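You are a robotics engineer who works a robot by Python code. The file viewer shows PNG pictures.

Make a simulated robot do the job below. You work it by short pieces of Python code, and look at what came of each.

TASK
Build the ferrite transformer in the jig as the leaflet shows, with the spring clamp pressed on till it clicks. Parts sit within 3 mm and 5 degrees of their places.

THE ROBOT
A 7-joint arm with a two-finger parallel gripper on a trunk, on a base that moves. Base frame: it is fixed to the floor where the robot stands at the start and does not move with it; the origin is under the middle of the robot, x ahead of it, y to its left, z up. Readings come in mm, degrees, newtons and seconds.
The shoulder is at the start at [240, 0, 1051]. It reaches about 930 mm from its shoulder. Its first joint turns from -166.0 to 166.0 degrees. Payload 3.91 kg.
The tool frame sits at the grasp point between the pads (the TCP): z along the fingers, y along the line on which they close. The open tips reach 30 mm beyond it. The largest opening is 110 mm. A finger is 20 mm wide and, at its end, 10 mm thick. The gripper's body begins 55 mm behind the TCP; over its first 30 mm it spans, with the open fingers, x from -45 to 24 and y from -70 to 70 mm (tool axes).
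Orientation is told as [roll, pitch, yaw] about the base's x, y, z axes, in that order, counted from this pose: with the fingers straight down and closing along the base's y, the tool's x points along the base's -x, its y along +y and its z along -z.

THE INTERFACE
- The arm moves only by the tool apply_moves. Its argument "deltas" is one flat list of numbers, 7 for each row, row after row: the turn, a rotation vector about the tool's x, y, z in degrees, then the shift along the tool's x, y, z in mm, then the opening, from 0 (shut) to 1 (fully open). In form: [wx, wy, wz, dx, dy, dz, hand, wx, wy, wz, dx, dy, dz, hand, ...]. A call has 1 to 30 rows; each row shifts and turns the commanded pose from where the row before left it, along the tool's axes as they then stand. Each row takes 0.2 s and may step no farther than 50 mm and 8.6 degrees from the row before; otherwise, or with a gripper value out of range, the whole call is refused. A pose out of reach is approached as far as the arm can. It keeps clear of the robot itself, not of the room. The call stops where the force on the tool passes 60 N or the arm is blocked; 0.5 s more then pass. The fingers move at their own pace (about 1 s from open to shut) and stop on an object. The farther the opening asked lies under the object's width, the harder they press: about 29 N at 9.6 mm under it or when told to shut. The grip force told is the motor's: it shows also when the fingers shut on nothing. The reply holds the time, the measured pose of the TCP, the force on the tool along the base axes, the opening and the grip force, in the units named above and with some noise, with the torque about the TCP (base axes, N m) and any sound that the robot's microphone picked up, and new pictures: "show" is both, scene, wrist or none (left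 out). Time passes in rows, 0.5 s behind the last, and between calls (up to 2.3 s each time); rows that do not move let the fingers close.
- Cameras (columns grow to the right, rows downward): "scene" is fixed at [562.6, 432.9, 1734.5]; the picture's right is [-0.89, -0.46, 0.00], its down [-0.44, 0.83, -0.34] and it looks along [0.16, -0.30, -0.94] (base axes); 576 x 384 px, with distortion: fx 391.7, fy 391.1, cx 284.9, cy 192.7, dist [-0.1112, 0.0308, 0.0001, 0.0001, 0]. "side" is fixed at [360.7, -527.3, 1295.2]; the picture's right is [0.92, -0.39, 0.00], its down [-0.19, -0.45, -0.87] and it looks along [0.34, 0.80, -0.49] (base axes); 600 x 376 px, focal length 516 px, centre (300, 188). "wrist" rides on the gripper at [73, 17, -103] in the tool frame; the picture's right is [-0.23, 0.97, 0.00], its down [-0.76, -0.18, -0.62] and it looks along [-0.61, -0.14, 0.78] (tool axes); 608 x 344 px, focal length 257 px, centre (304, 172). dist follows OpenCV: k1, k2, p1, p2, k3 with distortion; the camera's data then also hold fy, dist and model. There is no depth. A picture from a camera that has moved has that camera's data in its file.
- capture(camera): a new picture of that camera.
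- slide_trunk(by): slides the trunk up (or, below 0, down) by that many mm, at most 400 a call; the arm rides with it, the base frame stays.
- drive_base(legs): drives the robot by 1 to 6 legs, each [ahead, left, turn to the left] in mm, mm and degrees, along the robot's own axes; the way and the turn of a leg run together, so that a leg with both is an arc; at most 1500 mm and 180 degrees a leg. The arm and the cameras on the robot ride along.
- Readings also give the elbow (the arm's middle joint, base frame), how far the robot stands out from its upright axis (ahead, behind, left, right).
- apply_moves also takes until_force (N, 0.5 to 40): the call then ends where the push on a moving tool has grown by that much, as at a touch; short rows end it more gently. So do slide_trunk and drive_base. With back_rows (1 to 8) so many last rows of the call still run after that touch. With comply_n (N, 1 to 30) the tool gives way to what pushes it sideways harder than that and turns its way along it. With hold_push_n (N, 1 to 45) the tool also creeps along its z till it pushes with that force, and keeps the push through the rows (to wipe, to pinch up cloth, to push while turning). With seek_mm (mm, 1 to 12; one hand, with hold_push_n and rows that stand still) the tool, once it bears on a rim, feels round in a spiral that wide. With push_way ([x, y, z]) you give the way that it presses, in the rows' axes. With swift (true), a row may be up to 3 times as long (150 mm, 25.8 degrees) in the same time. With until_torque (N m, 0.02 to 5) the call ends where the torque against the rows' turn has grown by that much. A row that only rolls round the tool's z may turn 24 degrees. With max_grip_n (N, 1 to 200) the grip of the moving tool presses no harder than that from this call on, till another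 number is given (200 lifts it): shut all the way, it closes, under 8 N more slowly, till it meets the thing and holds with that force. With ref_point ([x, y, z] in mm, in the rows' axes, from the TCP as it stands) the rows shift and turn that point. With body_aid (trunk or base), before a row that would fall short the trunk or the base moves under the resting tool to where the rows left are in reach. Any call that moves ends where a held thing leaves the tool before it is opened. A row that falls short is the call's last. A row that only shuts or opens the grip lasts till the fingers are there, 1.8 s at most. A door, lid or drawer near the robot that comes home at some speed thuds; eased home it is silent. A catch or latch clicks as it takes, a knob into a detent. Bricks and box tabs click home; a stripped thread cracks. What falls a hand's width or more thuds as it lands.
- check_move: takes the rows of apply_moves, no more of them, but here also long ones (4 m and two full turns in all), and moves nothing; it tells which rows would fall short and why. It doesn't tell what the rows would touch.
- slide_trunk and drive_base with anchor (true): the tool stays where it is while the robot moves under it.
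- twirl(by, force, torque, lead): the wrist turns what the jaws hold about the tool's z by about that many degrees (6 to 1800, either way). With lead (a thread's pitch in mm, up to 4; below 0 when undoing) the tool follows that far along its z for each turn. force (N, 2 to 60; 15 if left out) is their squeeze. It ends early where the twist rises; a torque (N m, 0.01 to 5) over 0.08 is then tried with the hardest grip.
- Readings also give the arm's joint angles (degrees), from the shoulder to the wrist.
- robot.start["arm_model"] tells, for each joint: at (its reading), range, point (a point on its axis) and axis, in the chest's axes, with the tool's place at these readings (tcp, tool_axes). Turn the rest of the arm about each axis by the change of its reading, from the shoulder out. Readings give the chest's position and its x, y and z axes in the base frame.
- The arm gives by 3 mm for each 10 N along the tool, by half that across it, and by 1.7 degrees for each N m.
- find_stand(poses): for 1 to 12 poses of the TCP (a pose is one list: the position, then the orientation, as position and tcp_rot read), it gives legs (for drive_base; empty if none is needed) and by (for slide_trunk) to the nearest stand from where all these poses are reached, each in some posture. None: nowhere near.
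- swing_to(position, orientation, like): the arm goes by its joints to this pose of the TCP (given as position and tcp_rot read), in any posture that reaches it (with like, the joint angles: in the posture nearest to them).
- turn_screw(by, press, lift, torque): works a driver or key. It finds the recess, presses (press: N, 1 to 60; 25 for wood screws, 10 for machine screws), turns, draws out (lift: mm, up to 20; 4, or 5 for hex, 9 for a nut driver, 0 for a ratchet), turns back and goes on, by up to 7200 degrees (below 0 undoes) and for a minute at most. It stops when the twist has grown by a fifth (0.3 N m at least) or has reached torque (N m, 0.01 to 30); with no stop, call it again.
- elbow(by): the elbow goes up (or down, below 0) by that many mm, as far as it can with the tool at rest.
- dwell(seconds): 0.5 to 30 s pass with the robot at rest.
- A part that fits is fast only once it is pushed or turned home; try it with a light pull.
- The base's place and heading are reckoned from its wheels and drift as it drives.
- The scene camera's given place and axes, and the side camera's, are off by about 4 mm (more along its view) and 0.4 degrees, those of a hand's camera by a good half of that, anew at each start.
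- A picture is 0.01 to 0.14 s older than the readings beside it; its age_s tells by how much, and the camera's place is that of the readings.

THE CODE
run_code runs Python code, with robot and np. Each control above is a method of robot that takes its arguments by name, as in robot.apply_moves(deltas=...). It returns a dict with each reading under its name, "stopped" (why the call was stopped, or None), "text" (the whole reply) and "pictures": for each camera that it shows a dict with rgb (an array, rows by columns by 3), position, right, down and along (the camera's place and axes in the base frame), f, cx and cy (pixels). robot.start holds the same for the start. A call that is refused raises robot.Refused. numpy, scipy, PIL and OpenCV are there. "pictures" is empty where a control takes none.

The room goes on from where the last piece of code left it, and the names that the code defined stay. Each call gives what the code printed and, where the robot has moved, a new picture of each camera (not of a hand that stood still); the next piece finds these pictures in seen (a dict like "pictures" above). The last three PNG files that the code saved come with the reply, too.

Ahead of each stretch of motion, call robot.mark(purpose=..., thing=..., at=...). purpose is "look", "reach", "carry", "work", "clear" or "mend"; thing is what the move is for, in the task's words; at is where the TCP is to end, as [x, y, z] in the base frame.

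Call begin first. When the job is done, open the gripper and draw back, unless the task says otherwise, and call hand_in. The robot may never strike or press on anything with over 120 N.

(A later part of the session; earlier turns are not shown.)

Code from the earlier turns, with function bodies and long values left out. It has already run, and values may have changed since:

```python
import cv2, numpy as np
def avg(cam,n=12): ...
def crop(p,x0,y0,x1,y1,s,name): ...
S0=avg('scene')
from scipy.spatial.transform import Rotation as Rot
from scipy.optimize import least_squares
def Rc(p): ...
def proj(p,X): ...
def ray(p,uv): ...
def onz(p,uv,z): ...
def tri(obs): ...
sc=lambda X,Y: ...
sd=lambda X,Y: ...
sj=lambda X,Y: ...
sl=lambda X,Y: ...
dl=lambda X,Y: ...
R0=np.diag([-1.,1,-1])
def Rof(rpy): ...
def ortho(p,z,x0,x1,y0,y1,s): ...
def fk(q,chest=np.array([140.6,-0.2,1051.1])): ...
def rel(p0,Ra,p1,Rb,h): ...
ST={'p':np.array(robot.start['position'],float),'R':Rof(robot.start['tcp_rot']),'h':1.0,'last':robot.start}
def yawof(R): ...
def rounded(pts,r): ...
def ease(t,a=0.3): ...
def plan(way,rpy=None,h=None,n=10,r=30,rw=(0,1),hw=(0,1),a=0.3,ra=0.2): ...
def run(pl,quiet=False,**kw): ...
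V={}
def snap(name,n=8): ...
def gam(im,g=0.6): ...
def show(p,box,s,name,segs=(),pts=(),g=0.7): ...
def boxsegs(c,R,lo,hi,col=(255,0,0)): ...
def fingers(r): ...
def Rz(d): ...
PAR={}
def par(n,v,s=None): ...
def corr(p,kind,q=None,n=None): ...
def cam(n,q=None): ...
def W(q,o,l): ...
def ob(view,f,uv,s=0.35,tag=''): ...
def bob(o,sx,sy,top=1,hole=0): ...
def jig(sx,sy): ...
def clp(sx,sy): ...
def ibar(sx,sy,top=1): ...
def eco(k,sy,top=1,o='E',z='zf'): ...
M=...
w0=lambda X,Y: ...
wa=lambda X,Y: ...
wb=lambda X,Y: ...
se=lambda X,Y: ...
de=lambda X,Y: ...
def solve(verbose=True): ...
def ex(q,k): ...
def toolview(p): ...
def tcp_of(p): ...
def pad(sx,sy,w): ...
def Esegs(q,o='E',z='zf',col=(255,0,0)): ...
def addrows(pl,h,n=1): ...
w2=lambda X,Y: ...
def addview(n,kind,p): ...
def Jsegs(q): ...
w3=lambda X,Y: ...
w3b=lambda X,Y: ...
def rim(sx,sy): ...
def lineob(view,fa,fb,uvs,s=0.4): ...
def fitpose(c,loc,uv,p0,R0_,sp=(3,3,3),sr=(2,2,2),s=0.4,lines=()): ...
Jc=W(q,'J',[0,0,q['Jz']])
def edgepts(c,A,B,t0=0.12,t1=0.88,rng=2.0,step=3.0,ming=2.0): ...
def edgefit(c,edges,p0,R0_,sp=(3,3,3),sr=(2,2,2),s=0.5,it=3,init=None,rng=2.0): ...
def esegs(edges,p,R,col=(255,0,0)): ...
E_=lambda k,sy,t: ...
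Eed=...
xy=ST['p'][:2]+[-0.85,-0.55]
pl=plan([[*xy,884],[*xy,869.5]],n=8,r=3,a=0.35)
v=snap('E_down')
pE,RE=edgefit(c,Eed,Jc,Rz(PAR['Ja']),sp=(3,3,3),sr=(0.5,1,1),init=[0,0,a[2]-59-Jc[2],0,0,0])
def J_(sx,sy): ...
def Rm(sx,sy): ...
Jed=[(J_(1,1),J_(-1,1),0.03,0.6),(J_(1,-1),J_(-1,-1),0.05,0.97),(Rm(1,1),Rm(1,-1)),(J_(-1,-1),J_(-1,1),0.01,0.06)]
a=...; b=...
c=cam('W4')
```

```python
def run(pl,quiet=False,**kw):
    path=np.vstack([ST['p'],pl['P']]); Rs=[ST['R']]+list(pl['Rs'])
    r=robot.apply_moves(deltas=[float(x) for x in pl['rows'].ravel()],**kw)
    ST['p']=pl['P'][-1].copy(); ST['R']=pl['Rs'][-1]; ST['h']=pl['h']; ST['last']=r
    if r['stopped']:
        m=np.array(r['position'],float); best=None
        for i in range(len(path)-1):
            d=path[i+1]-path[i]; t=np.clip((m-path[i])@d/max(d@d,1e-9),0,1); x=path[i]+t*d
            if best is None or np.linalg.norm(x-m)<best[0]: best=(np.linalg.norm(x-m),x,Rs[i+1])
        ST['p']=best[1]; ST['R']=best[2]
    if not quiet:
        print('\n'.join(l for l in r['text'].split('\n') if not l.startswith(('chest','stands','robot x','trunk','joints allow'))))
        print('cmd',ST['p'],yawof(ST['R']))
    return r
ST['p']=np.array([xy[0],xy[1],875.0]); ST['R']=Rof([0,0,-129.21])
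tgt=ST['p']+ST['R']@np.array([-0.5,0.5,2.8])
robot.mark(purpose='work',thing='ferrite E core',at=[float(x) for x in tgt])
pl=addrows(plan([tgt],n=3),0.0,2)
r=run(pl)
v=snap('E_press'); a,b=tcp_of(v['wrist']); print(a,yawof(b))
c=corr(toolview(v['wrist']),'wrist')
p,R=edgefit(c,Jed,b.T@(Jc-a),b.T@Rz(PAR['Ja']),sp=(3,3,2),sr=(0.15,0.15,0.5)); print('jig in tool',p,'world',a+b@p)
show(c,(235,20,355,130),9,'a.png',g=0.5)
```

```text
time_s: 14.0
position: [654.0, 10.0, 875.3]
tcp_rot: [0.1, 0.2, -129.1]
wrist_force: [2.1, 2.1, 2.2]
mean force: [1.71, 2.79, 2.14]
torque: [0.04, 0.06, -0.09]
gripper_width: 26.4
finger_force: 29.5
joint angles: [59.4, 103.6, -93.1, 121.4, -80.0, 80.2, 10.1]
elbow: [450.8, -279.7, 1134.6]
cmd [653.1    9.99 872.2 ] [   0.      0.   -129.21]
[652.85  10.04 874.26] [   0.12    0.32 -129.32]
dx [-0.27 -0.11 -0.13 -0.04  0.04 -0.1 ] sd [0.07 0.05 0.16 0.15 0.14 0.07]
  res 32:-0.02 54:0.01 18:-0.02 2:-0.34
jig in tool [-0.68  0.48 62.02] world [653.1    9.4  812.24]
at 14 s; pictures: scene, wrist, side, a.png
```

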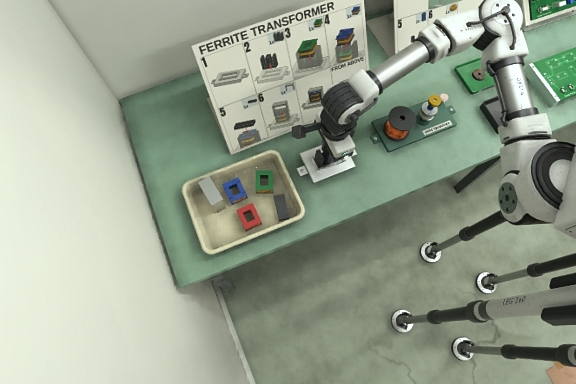

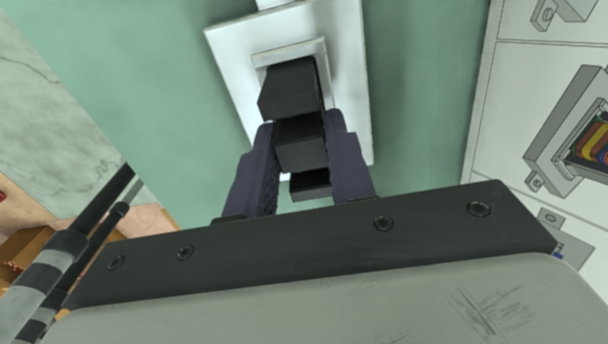

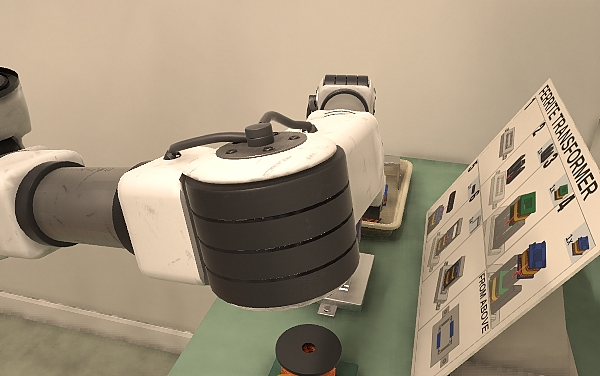

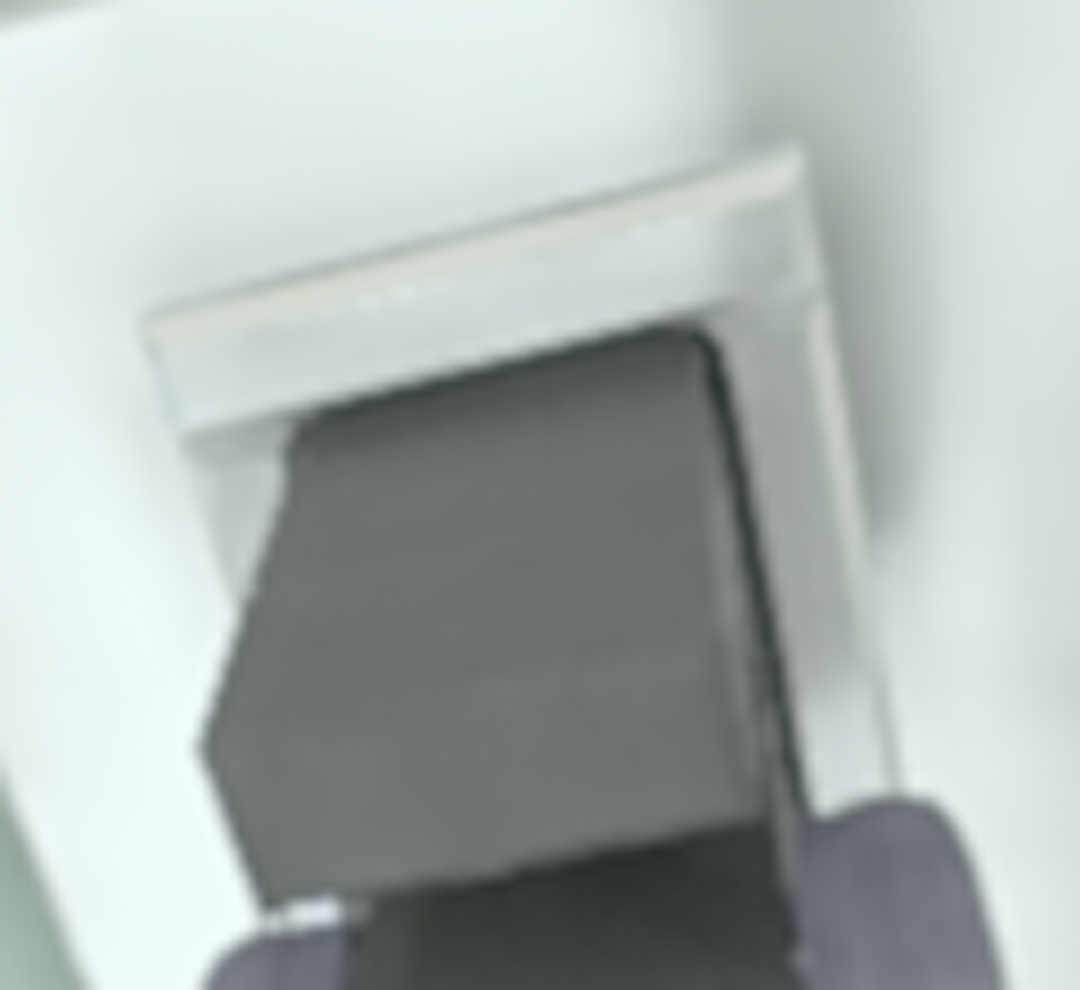

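```python
robot.mark(purpose='clear',thing='ferrite E core',at=[653.3,10.2,876])
pl=plan([[653.3,10.3,874.6]],h=68/110,n=3,hw=(0,0.3))
r=run(pl)
v=snap('E_rel',6); a,b=tcp_of(v['wrist'])
c=corr(toolview(v['wrist']),'wrist')
pJ,RJ=edgefit(c,Jed,b.T@(Jc-a),b.T@Rz(PAR['Ja']),sp=(3,3,2),sr=(0.15,0.15,0.5)); print('jig in tool',pJ,'world',a+b@pJ)
show(c,(220,20,380,210),6,'a.png',g=0.55)
G=np.array([PAR['Gx'],PAR['Gy']])
robot.mark(purpose='reach',thing='green bobbin',at=[float(G[0]),float(G[1]),836])
pl=plan([[*ST['p'][:2],922],[*G,915],[*G,872]],[0,0,PAR['Ga']-180],n=13,r=[22,35],rw=(0.3,0.9))
print(pl['mx']); r=run(pl)
v=snap('G_hover'); a,b=tcp_of(v['wrist']); print(a,yawof(b))
addview('W5','wrist',v['wrist']); c=cam('W5')
def B_(sx,sy,t=1,hole=0): return [sx*PAR['hw' if hole else 'BW']/2,sy*PAR['hl' if hole else 'BL']/2,t*PAR['BH']]
cyc=[(1,1),(1,-1),(-1,-1),(-1,1)]
Bed=[(B_(*cyc[i],1,h),B_(*cyc[(i+1)%4],1,h)) for h in (0,1) for i in range(4)]+[(B_(1,1,0),B_(1,-1,0))]
pG,RG=edgefit(c,Bed,W(PAR,'G',[0,0,PAR['zf']]),Rz(PAR['Ga']),sr=(0.2,0.2,2)); print(pG,yawof(RG@R0))
show(c,(200,30,420,220),5,'b.png',esegs(Bed,pG,RG))
```

```text
time_s: 15.8
position: [654.2, 8.9, 874.2]
tcp_rot: [0.1, 0.3, -129.3]
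wrist_force: [0.1, -0.9, -0.3]
torque: [-0.02, -0.03, 0.03]
gripper_width: 67.6
finger_force: 0.0
joint angles: [59.4, 103.6, -93.1, 121.3, -80.0, 80.2, 10.0]
elbow: [447.8, -282.4, 1134.6]
cmd [653.3  10.3 874.6] [   0.      0.   -129.21]
dx [ 0.46 -0.99 -0.2  -0.04 -0.16 -0.66] sd [0.08 0.07 0.18 0.15 0.2  0.11]
  res 32:-0.05 47:0.13 20:0.08 2:-0.33
jig in tool [-0.29 -0.31 61.6 ] world [654.25   9.42 812.17]
(np.float64(3.5244627949428007), np.float64(26.69071184882123))
time_s: 18.8
position: [769.4, 140.2, 873.1]
tcp_rot: [0.3, 0.2, -151.0]
wrist_force: [-0.1, -0.7, -0.2]
torque: [-0.03, 0.02, 0.04]
gripper_width: 67.6
finger_force: 0.0
joint angles: [30.9, 103.2, -98.9, 93.0, -77.4, 80.6, 31.1]
elbow: [556.0, -148.8, 1125.7]
cmd [768.3  140.37 872.  ] [   0.     0.  -151.2]
[769.02 139.8  871.  ] [   0.23    0.34 -151.23]
dx [-1.53 -0.33 -1.28  0.19  2.77 -0.15] sd [0.22 0.13 0.35 0.31 0.34 0.23]
  res 23:-0.00 17:-0.56 20:0.77 16:-0.44 11:-0.10 8:-0.17 11:0.02 8:-0.54 21:0.62
[767.12 139.34 800.44] [ 0.19  2.77 28.66]
at 19 s; pictures: scene, wrist, side, a.png, b.png
```

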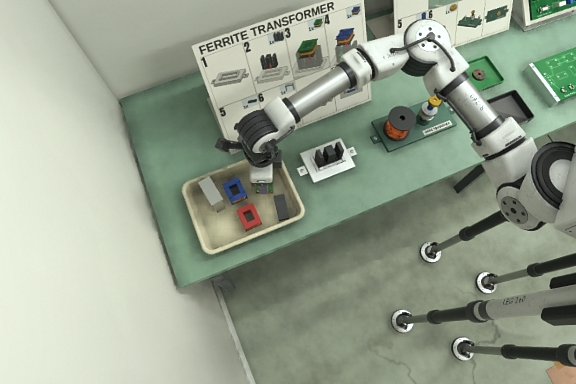

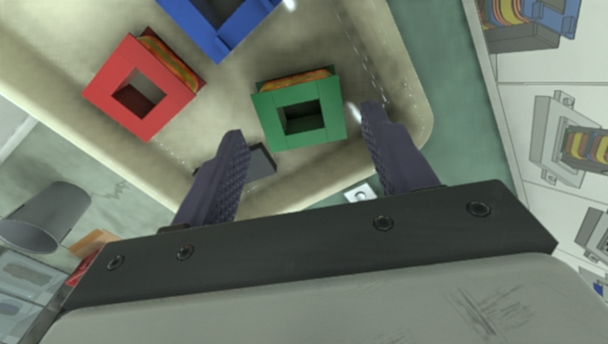

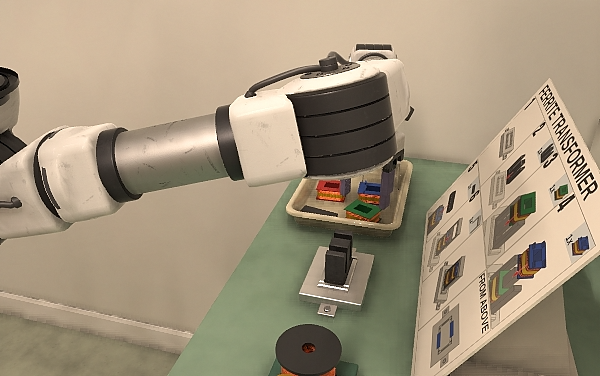

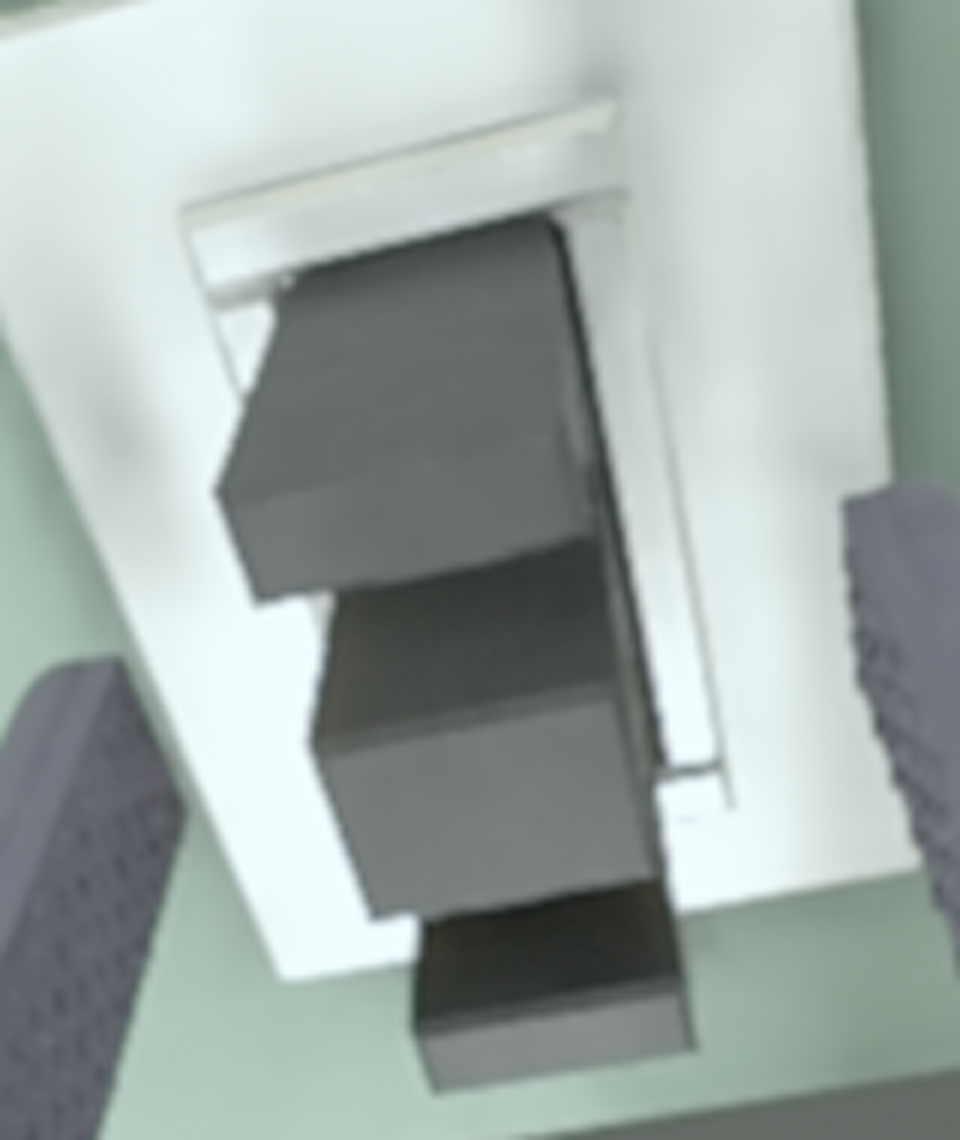

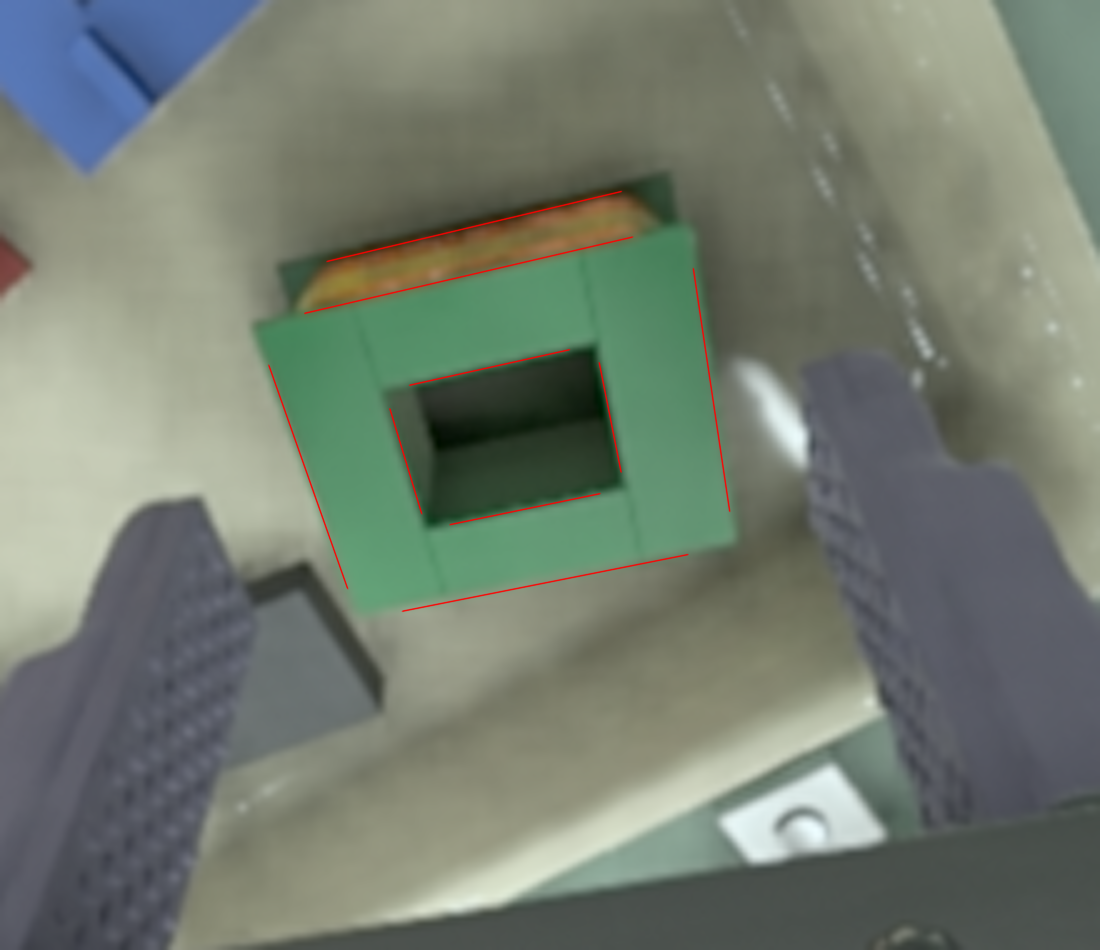

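```python
Bed=Bed[:8]
c=cam('W5')
pG,RG=edgefit(c,Bed,W(PAR,'G',[0,0,PAR['zf']]),Rz(PAR['Ga']),sr=(0.1,0.1,2)); print(pG,yawof(RG@R0))
# add to bundle
w5=lambda X,Y:(200+X/5,30+Y/5)
for f,uv,tg in [(M['g1'],(690,223),'g1'),(M['g2'],(738,541),'g2'),(M['g3'],(356,617),'g3'),(M['g4'],(252,325),'g4'),(bob('G',1,-1,1,1),(597,343),'gh'),(bob('G',-1,-1,1,1),(626,489),'gh'),(bob('G',-1,1,1,1),(424,530),'gh'),(bob('G',1,1,1,1),(383,390),'gh'),(bob('G',1,-1,0),(670,171),'gb'),(bob('G',1,1,0),(277,266),'gb'),(M['b3'],(88,177),'b3'),(ibar(1,-1),(382,711),'i2'),(ibar(1,1),(299,585),'i1'),(ibar(1,1,0),(305,560),'i1b')]:
    ob('W5',f,w5(*uv),0.35,tg)
addview('W6','wrist',V['E_rel']['wrist'])
w6=lambda X,Y:(220+X/6,20+Y/6)
par('Fx',653.5); par('Fy',10); par('Fa',50.7); par('Fz',813.5,3)
for (k,sy,t),uv in {(3,1,1):(213,492),(2,1,1):(254,607),(1,1,1):(309,748),(-1,1,1):(369,922),(-2,1,1):(411,1028),(-3,1,1):(434,1094),(-3,-1,1):(699,1050),(-2,-1,1):(686,977)}.items():
    ob('W6',eco(k,sy,t,'F','Fz'),w6(*uv),0.4,f'F{k}{sy}{t}')
ob('W6',jig(-1,1),w6(281,984),0.4,'jc'); ob('W6',rim(1,1),w6(178,212),0.4,'rim'); ob('W6',rim(1,-1),w6(617,94),0.4,'rim'); ob('W6',rim(-1,-1),w6(733,810),0.8,'rim')
lineob('W6',jig(1,-1),jig(-1,-1),[w6(853,10),w6(889,450)])
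lineob('W6',jig(1,1),jig(-1,1),[w6(5,305),w6(100,540)])
lineob('W6',jig(-1,-1),jig(-1,1),[w6(900,870),w6(700,908)])
solve()
print('E in jig',Rz(PAR['Ja']).T@(W(PAR,'F',[0,0,PAR['Fz']])-W(PAR,'J',[0,0,PAR['Jz']])))
show(cam('W6'),(220,20,380,210),6,'a.png',Esegs(PAR,'F','Fz'),g=0.55)
show(corr(V['G_hover']['side'],'side'),(295,225,380,320),12,'b.png',g=0.7)
```

```text
dx [ 0.46 -0.58  0.47  0.   -0.03 -0.22] sd [0.13 0.06 0.25 0.1  0.1  0.19]
  res 23:0.05 17:-0.09 20:0.19 16:0.03 12:-0.07 8:0.02 11:-0.28 8:-0.28
[768.99 140.08 802.19] [ 0.   -0.03 28.57]
scene_t0=3.65±3.37 scene_r0=0.05±0.19 scene_t1=2.82±3.28 scene_r1=-0.07±0.20 scene_t2=-2.36±2.17 scene_r2=0.08±0.12 side_t0=0.83±2.15 side_r0=-0.15±0.15 side_t1=0.86±2.50 side_r1=0.02±0.13 side_t2=-3.15±3.11 side_r2=-0.19±0.17 wrist_t0=1.13±0.28 wrist_r0=-0.30±0.11 wrist_t1=0.38±0.49 wrist_r1=-0.05±0.09 wrist_t2=-0.21±0.76 wrist_r2=-0.09±0.07 Ex=795.04±0.47 Ey=295.43±0.35 Ea=20.34±0.21 Gx=768.50±0.42 Gy=140.05±0.35 Ga=28.75±0.15 Bx=821.54±0.40 By=196.23±0.33 Ba=54.40±0.24 Rdx=756.55±0.46 Rdy=238.99±0.32 Rda=53.78±0.28 Cx=860.69±0.49 Cy=235.06±0.42 Ca=-30.39±0.30 Ix=699.40±0.53 Iy=178.13±0.44 Ia=-49.75±0.55 Jx=653.47±0.47 Jy=9.20±0.44 Ja=50.75±0.13 zf=801.50±0.97 EL=64.01±0.31 ED=26.38±0.14 EH=54.10±0.43 Eb=9.47±0.15 BW=43.44±0.18 BL=53.64±0.17 BH=21.55±0.22 hw=20.24±0.17 hl=27.29±0.14 CL=68.80±0.58 CW=31.31±0.26 CH=58.87±0.52 IH=7.99±0.41 JL=117.80±0.54 JW=89.34±0.41 Jz=811.84±1.05 Ec=18.94±0.26 pw=9.63±0.09 pz=30.14±0.64 pdy=0.80±0.20 RL=82.38±0.49 RW=44.71±0.34 Fx=654.00±0.54 Fy=9.83±0.46 Fa=50.81±0.23 Fz=814.52±1.09
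S0 jig_a [ 0.31 -0.88]
D0 g4 [-1.03 -0.12]
W0 g4 [1.09 0.17]
W0 r3 [-1.02  0.01]
T pad [0.09 0.81]
W2 rh [-0.5  -0.97]
S0 rim [-0.12  1.37]
W6 rim [ 0.81 -3.17]
cost 122.5174452323336 169
E in jig [ 0.83 -0.01  2.68]
at 19 s; pictures: a.png, b.png
```

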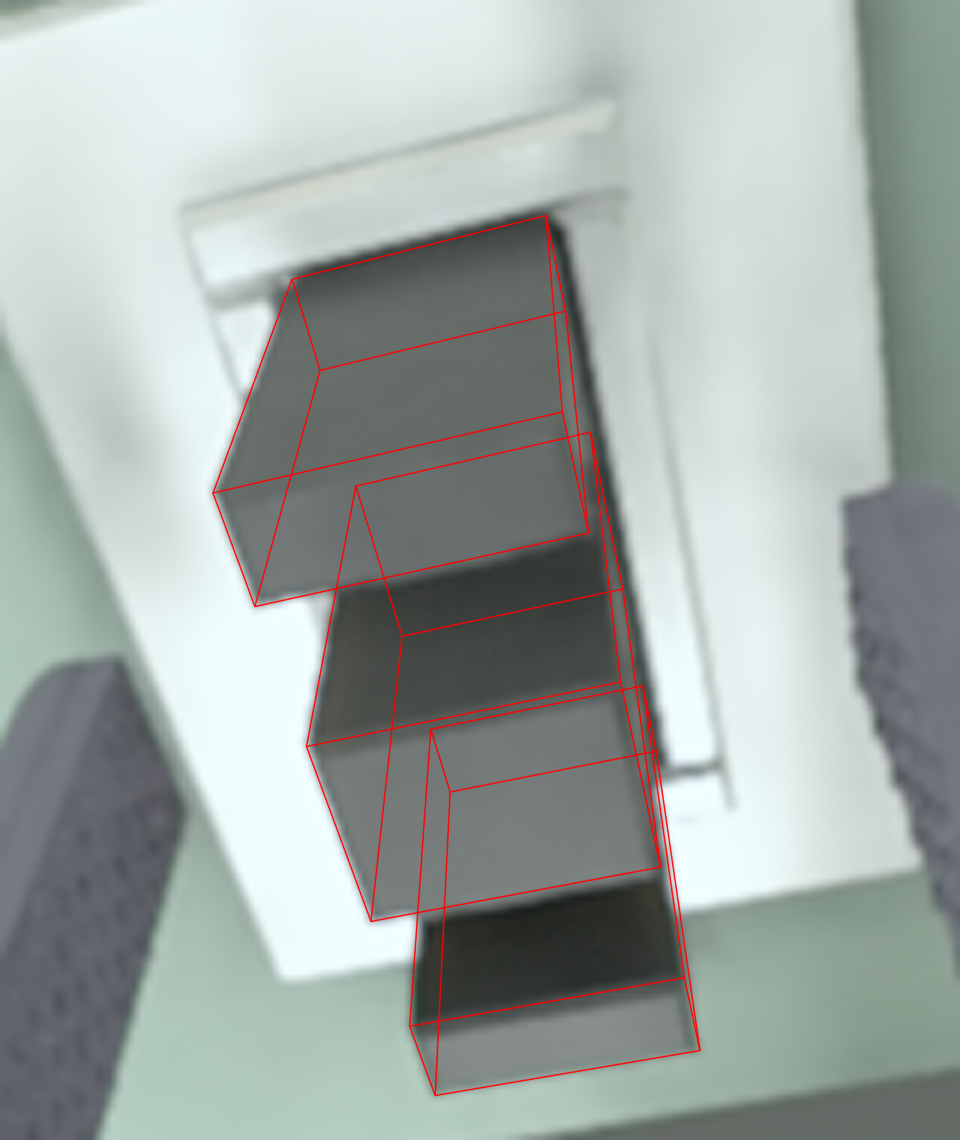

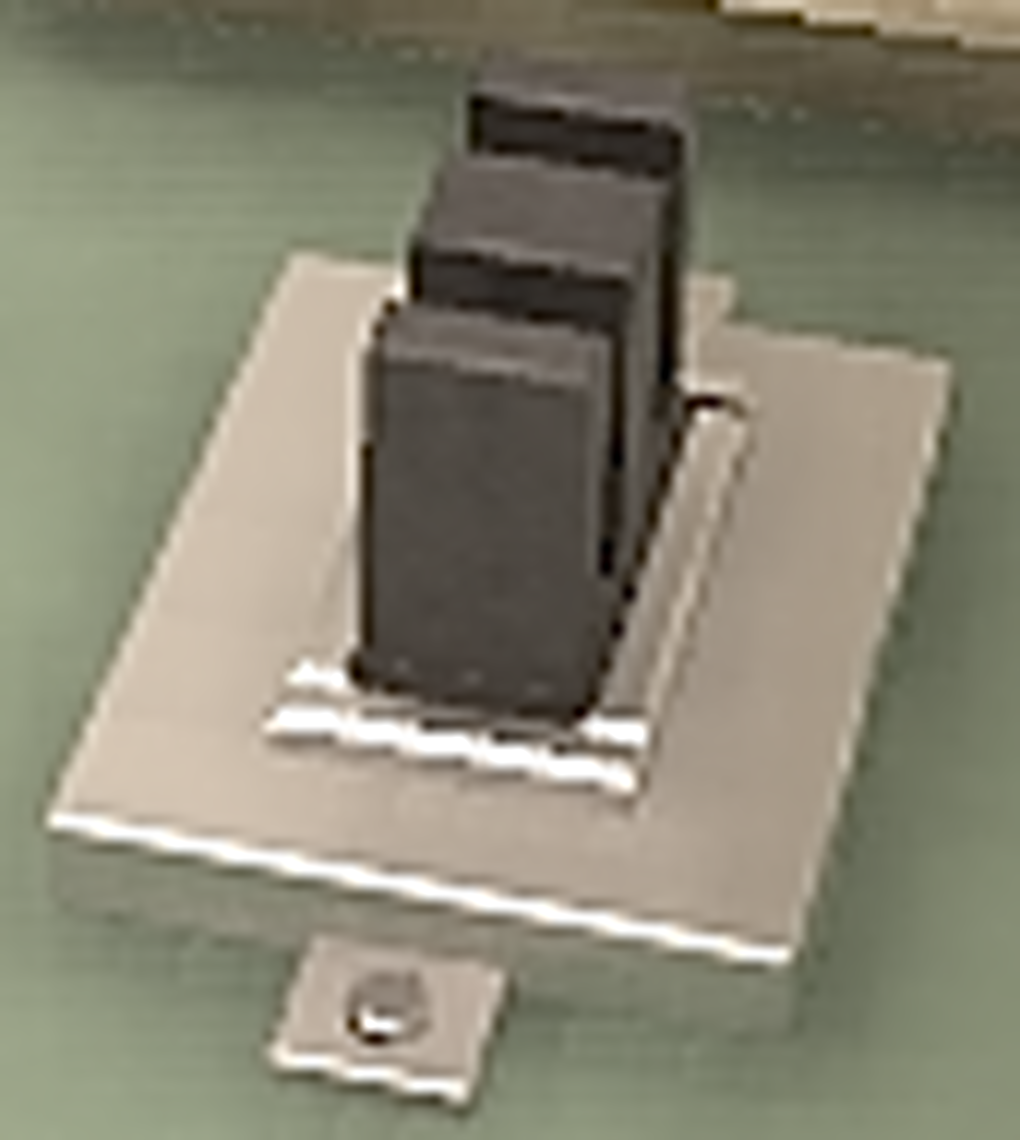

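```python
TL=[-0.2,-0.2]
robot.mark(purpose='reach',thing='green bobbin',at=[768.3,140.6,835])
pl=addrows(plan([[768.3,140.6,835]],TL+[-151.35],n=5),0.0)
r=run(pl)
v=snap('G_grip',6); a,b=tcp_of(v['wrist']); print(a,yawof(b))
c=corr(toolview(v['wrist']),'wrist')
RT=np.diag([1.,-1,-1])
pGt,RGt=edgefit(c,[Bed[0],Bed[2]]+Bed[4:],np.array([0,0,33.3]),RT,sr=(0.3,0.3,1)); print('G in tool',pGt)
show(c,(200,30,420,220),5,'a.png',esegs(Bed,pGt,RGt))
```

```text
time_s: 21.3
position: [768.3, 141.1, 834.6]
tcp_rot: [-0.2, 0.1, -151.5]
wrist_force: [-0.1, 0.3, -1.0]
torque: [0.0, 0.02, -0.03]
gripper_width: 53.4
finger_force: 28.7
joint angles: [30.5, 100.4, -101.7, 93.0, -79.9, 77.8, 31.9]
elbow: [562.3, -149.3, 1109.0]
cmd [768.3 140.6 835. ] [  -0.2    -0.2  -151.35]
[767.28 139.88 834.52] [  -0.2     0.27 -151.68]
dx [ 1.25 -0.37  3.52 -0.25 -0.07  0.36] sd [0.29 0.16 0.34 0.39 0.26 0.28]
  res 28:-0.15 24:0.19 14:0.36 9:0.10 13:-0.39 9:0.11
G in tool [ 1.25  0.37 29.78]
at 21 s; pictures: scene, wrist, side, a.png
```

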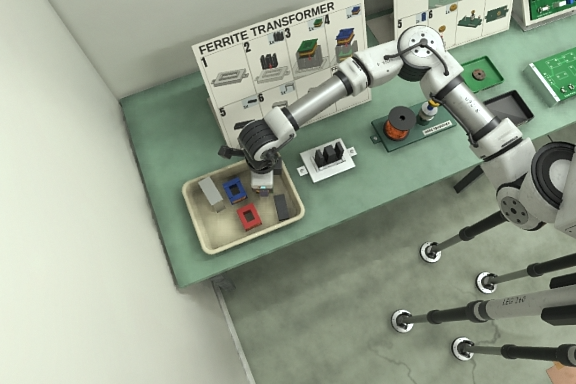

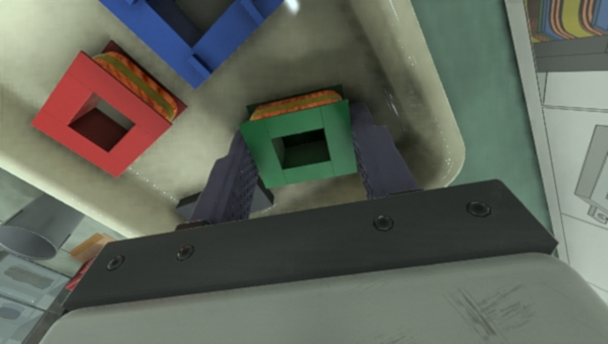

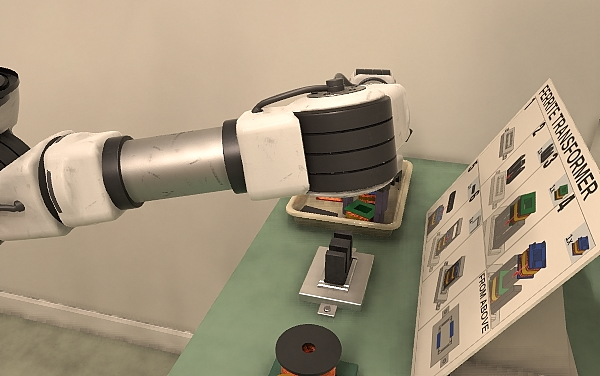

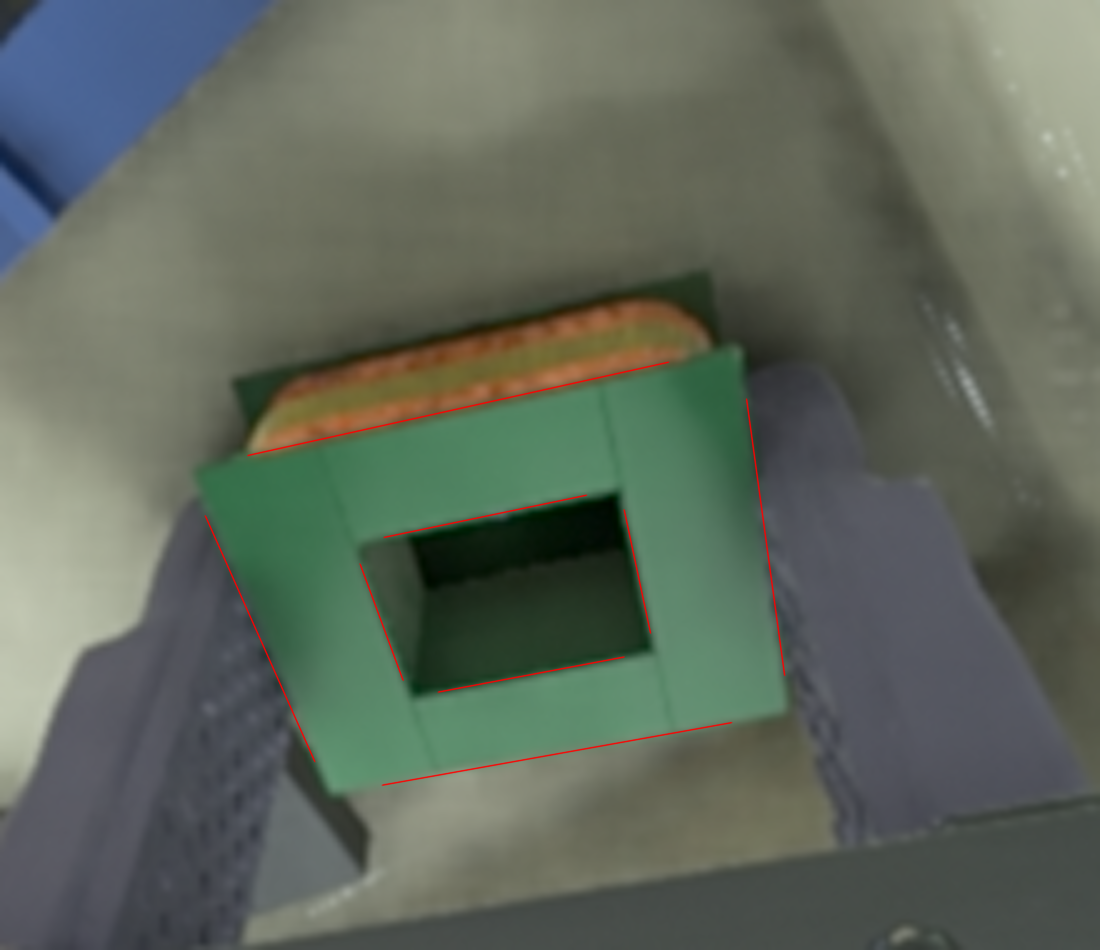

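```python
pk={(1,1,1,0):(194,470),(1,-1,1,0):(742,345),(-1,-1,1,0):(788,712),(-1,1,1,0):(329,796),(1,1,1,1):(357,546),(1,-1,1,1):(619,490),(-1,-1,1,1):(654,651),(-1,1,1,1):(410,698),(1,1,0,0):(232,380),(1,-1,0,0):(709,269)}
pGt,RGt=fitpose(c,[B_(*k) for k in pk],[w5(*x) for x in pk.values()],np.array([0,0,33.2]),RT,sr=(0.3,0.3,1)); print(pGt)
F=np.array([PAR['Fx'],PAR['Fy']]); Ftop=PAR['Fz']+PAR['EH']
Rj=Rof([0,0,PAR['Fa']-180]); xy=F-(Rj@pGt)[:2]; zh=Ftop+pGt[2]+6
print(xy,zh)
robot.mark(purpose='carry',thing='green bobbin',at=[float(xy[0]),float(xy[1]),857])
pl=plan([[*ST['p'][:2],925],[*xy,925],[*xy,zh]],TL+[PAR['Fa']-180],n=14,r=[50,20],rw=(0.25,0.85))
print(pl['mx']); r=run(pl)
v=snap('G_over'); a,b=tcp_of(v['wrist']); print(a,yawof(b))
c=corr(toolview(v['wrist']),'wrist')
Jc=W(PAR,'J',[0,0,PAR['Jz']]); Fc=W(PAR,'F',[0,0,PAR['Fz']])
def Esegs2(p,R,col=(255,0,0)):
    q=PAR; d=q['ED']/2
    return sum([boxsegs(p,R,[ex(q,i),-d,q['EH']],[ex(q,j),d,q['EH']],col) for i,j in ((-3,-2),(-1,1),(2,3))],[])
def Bsegs(p,R,col=(255,255,0)):
    q=PAR
    return boxsegs(p,R,B_(-1,-1,0),B_(1,1,1),col)+boxsegs(p,R,B_(-1,-1,0,1),B_(1,1,1,1),col)
show(c,(200,0,400,200),5.5,'a.png',Esegs2(b.T@(Fc-a),b.T@Rz(PAR['Fa']))+Bsegs(pGt,RGt))
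show(c,(230,50,370,195),8,'b.png',g=0.55)
```

```text
dx [ 0.02 -0.14  1.91  0.25  0.37  0.09] sd [0.18 0.11 0.28 0.24 0.23 0.17] maxres 0.8899941678987773
[ 0.02  0.14 31.29]
[653.88   9.91] 905.9065088849253
(np.float64(3.297911990797127), np.float64(26.22078677106156))
time_s: 24.5
position: [653.8, 9.8, 904.0]
tcp_rot: [0.0, -0.4, -129.3]
wrist_force: [0.0, -0.5, -0.4]
torque: [0.02, 0.01, -0.02]
gripper_width: 53.4
finger_force: 29.3
joint angles: [59.7, 106.2, -89.8, 120.4, -75.7, 82.4, 9.0]
elbow: [445.1, -282.3, 1152.2]
cmd [653.88   9.91 905.91] [  -0.2    -0.2  -129.19]
[654.09   8.68 905.11] [   0.03   -0.33 -129.45]
at 25 s; pictures: scene, wrist, side, a.png, b.png
```

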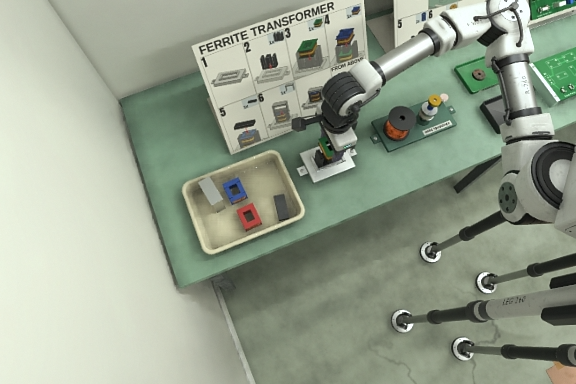

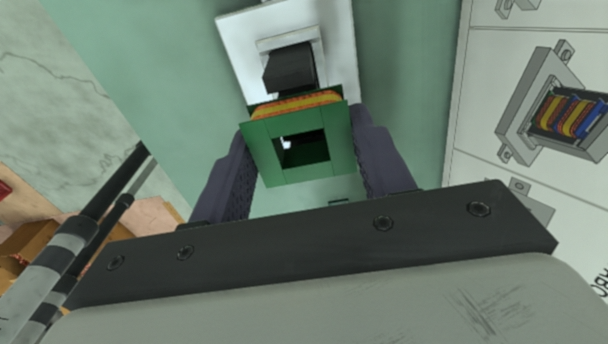

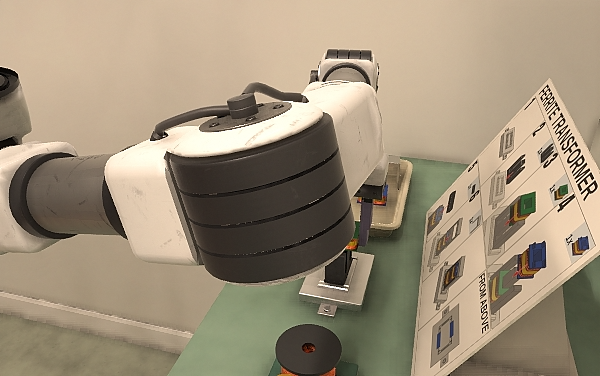

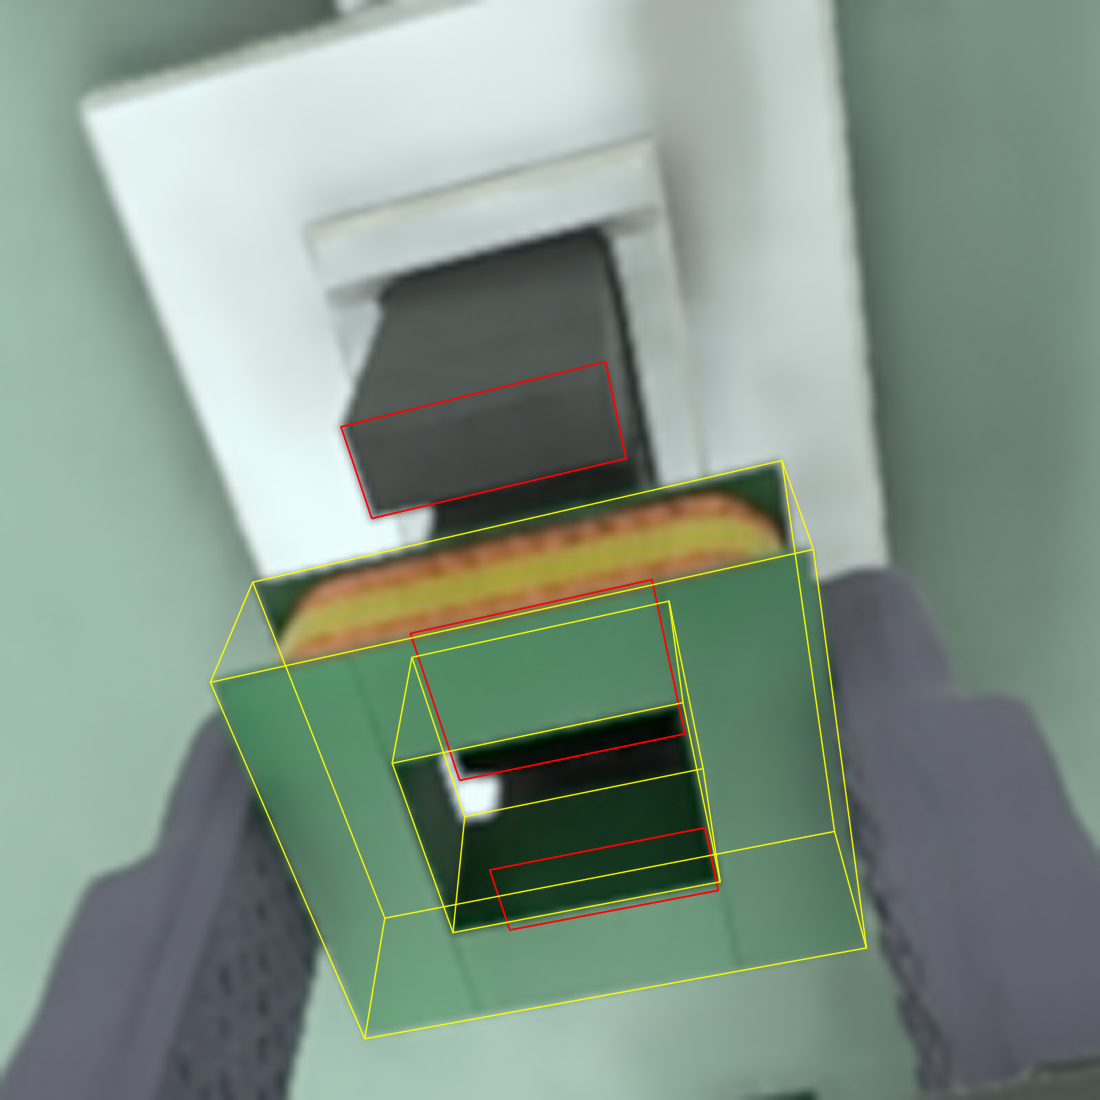

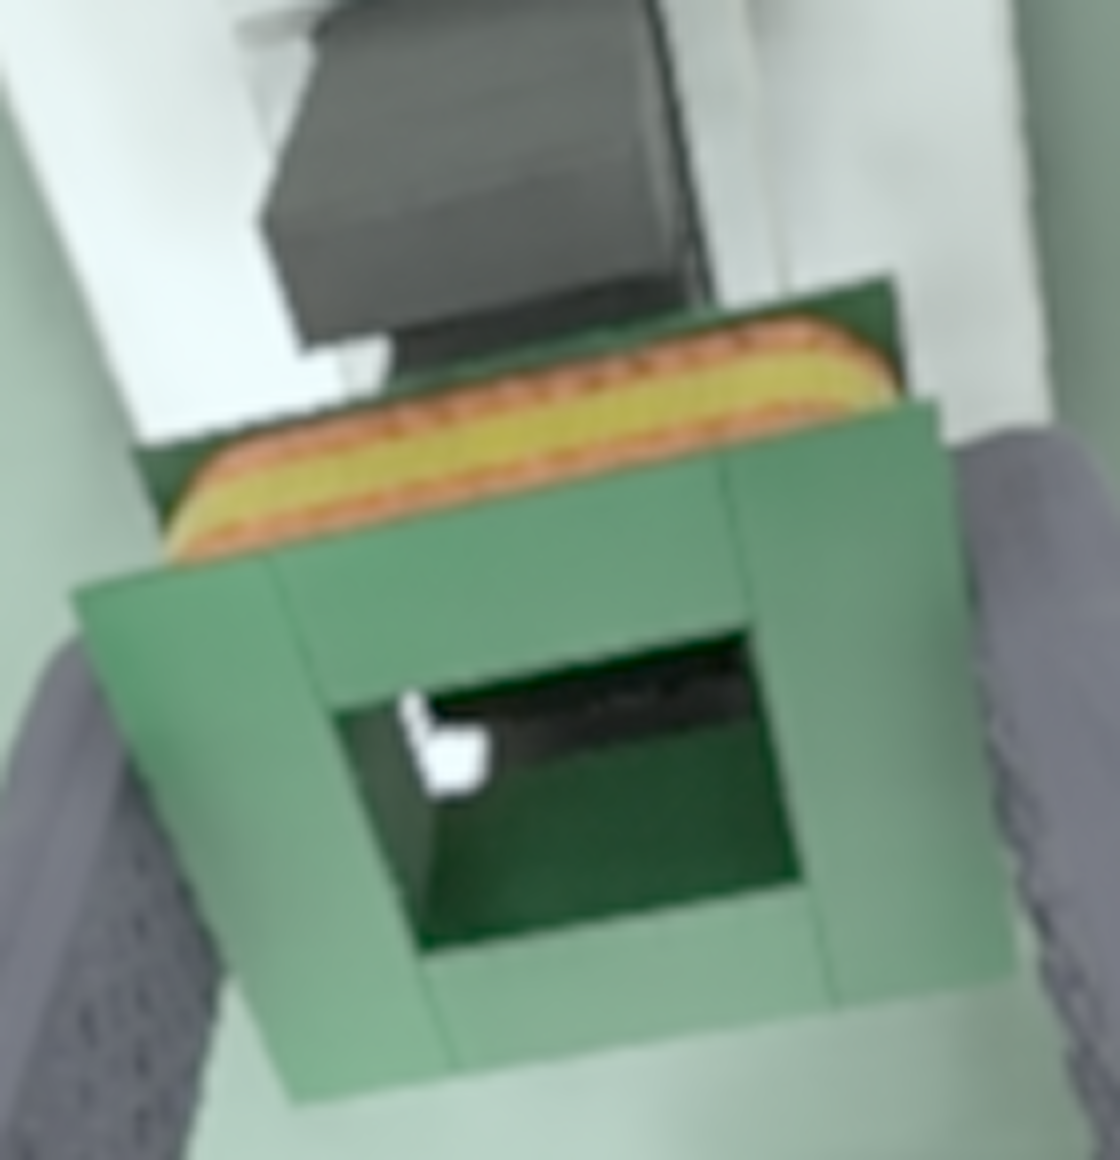

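```python
wz=lambda X,Y:(230+X/8,50+Y/8)
Jed2=[(J_(1,1),J_(-1,1),0.03,0.5),(J_(1,-1),J_(-1,-1),0.08,0.68),(Rm(1,1),Rm(1,-1))]
pJ,RJ=edgefit(c,Jed2,b.T@(Jc-a),b.T@Rz(PAR['Ja']),sp=(3,3,1),sr=(0.1,0.1,0.3)); print('jig in tool',pJ)
EinJ=Rz(PAR['Ja']).T@(Fc-Jc)
print('E top via jig',pJ+RJ@(EinJ+[0,0,PAR['EH']]))
Et=lambda k,sy:[ex(PAR,k),sy*PAR['ED']/2,0]
pt,Rt=fitpose(c,[Et(3,1),Et(2,1),Et(-1,1)],[wz(256,218),wz(299,356),wz(442,729)],pJ+RJ@(EinJ+[0,0,PAR['EH']]),RJ,sp=(3,3,0.5),sr=(0.1,0.1,0.3),lines=[(Et(2,1),Et(2,-1),[wz(600,284),wz(450,320)])])
print('E top direct',pt,'bobbin bottom',pGt,'rel rot',np.degrees(Rot.from_matrix(RGt.T@Rt).as_rotvec()))
```

```text
dx [ 0.47 -0.16  0.23  0.    0.   -0.04] sd [0.09 0.07 0.23 0.1  0.1  0.13]
  res 24:0.01 32:-0.00 17:0.13
jig in tool [ 1.01 -0.71 93.03]
E top via jig [ 1.52 -0.66 36.25]
dx [-0.34 -0.25 -0.07 -0.01 -0.02  0.45] sd [0.2  0.18 0.46 0.1  0.1  0.24] maxres 1.005520626123939
E top direct [ 1.18 -0.41 36.33] bobbin bottom [ 0.02  0.14 31.29] rel rot [-0.22 -0.72  0.52]
at 25 s; pictures: none, as the robot has not moved
```

```python
d=(ST['R']@np.array([1.25,-0.6,0]))[:2]; xy=ST['p'][:2]+d
robot.mark(purpose='carry',thing='green bobbin',at=[float(xy[0]),float(xy[1]),856])
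def plan_pts(pts,rpy=None,h=None):
    Rb=ST['R'] if rpy is None else Rof(rpy); h=ST['h'] if h is None else h
    rows=[]; p,R=ST['p'],ST['R']
    for x in pts: rows.append(rel(p,R,x,Rb,h)); p,R=np.array(x,float),Rb
    return dict(rows=np.array(rows),P=np.array(pts,float),Rs=[Rb]*len(pts),h=h)
zs=[905,903.3,901.6,900,898,895,891,886,881,876,871,866,862,859,857,855,853.5,852]
r=run(plan_pts([[*xy,z] for z in zs],[-0.2,0.0,-129.1]),until_force=3.5)
v=snap('G_down'); a,b=tcp_of(v['wrist']); print(a,yawof(b))
c=corr(toolview(v['wrist']),'wrist')
show(c,(220,40,380,210),7,'b.png',g=0.55)
```

```text
time_s: 26.1
position: [654.1, 9.1, 901.0]
tcp_rot: [-0.4, 0.2, -128.9]
wrist_force: [-1.1, -0.7, -0.4]
torque: [-0.03, 0.04, -0.03]
gripper_width: 53.4
finger_force: 29.0
joint angles: [59.9, 105.7, -90.1, 120.6, -76.2, 81.8, 8.5]
elbow: [442.8, -281.4, 1149.8]
stopped in row 5: the force on the tool changed by as much as was asked; the commanded pose now lies on the row's line, as far along as the tool got
cmd [654.2   11.26 901.  ] [  -0.2    0.  -129.1]
[654.64   9.86 900.67] [  -0.24    0.32 -128.95]
at 26 s; pictures: scene, wrist, side, b.png
```

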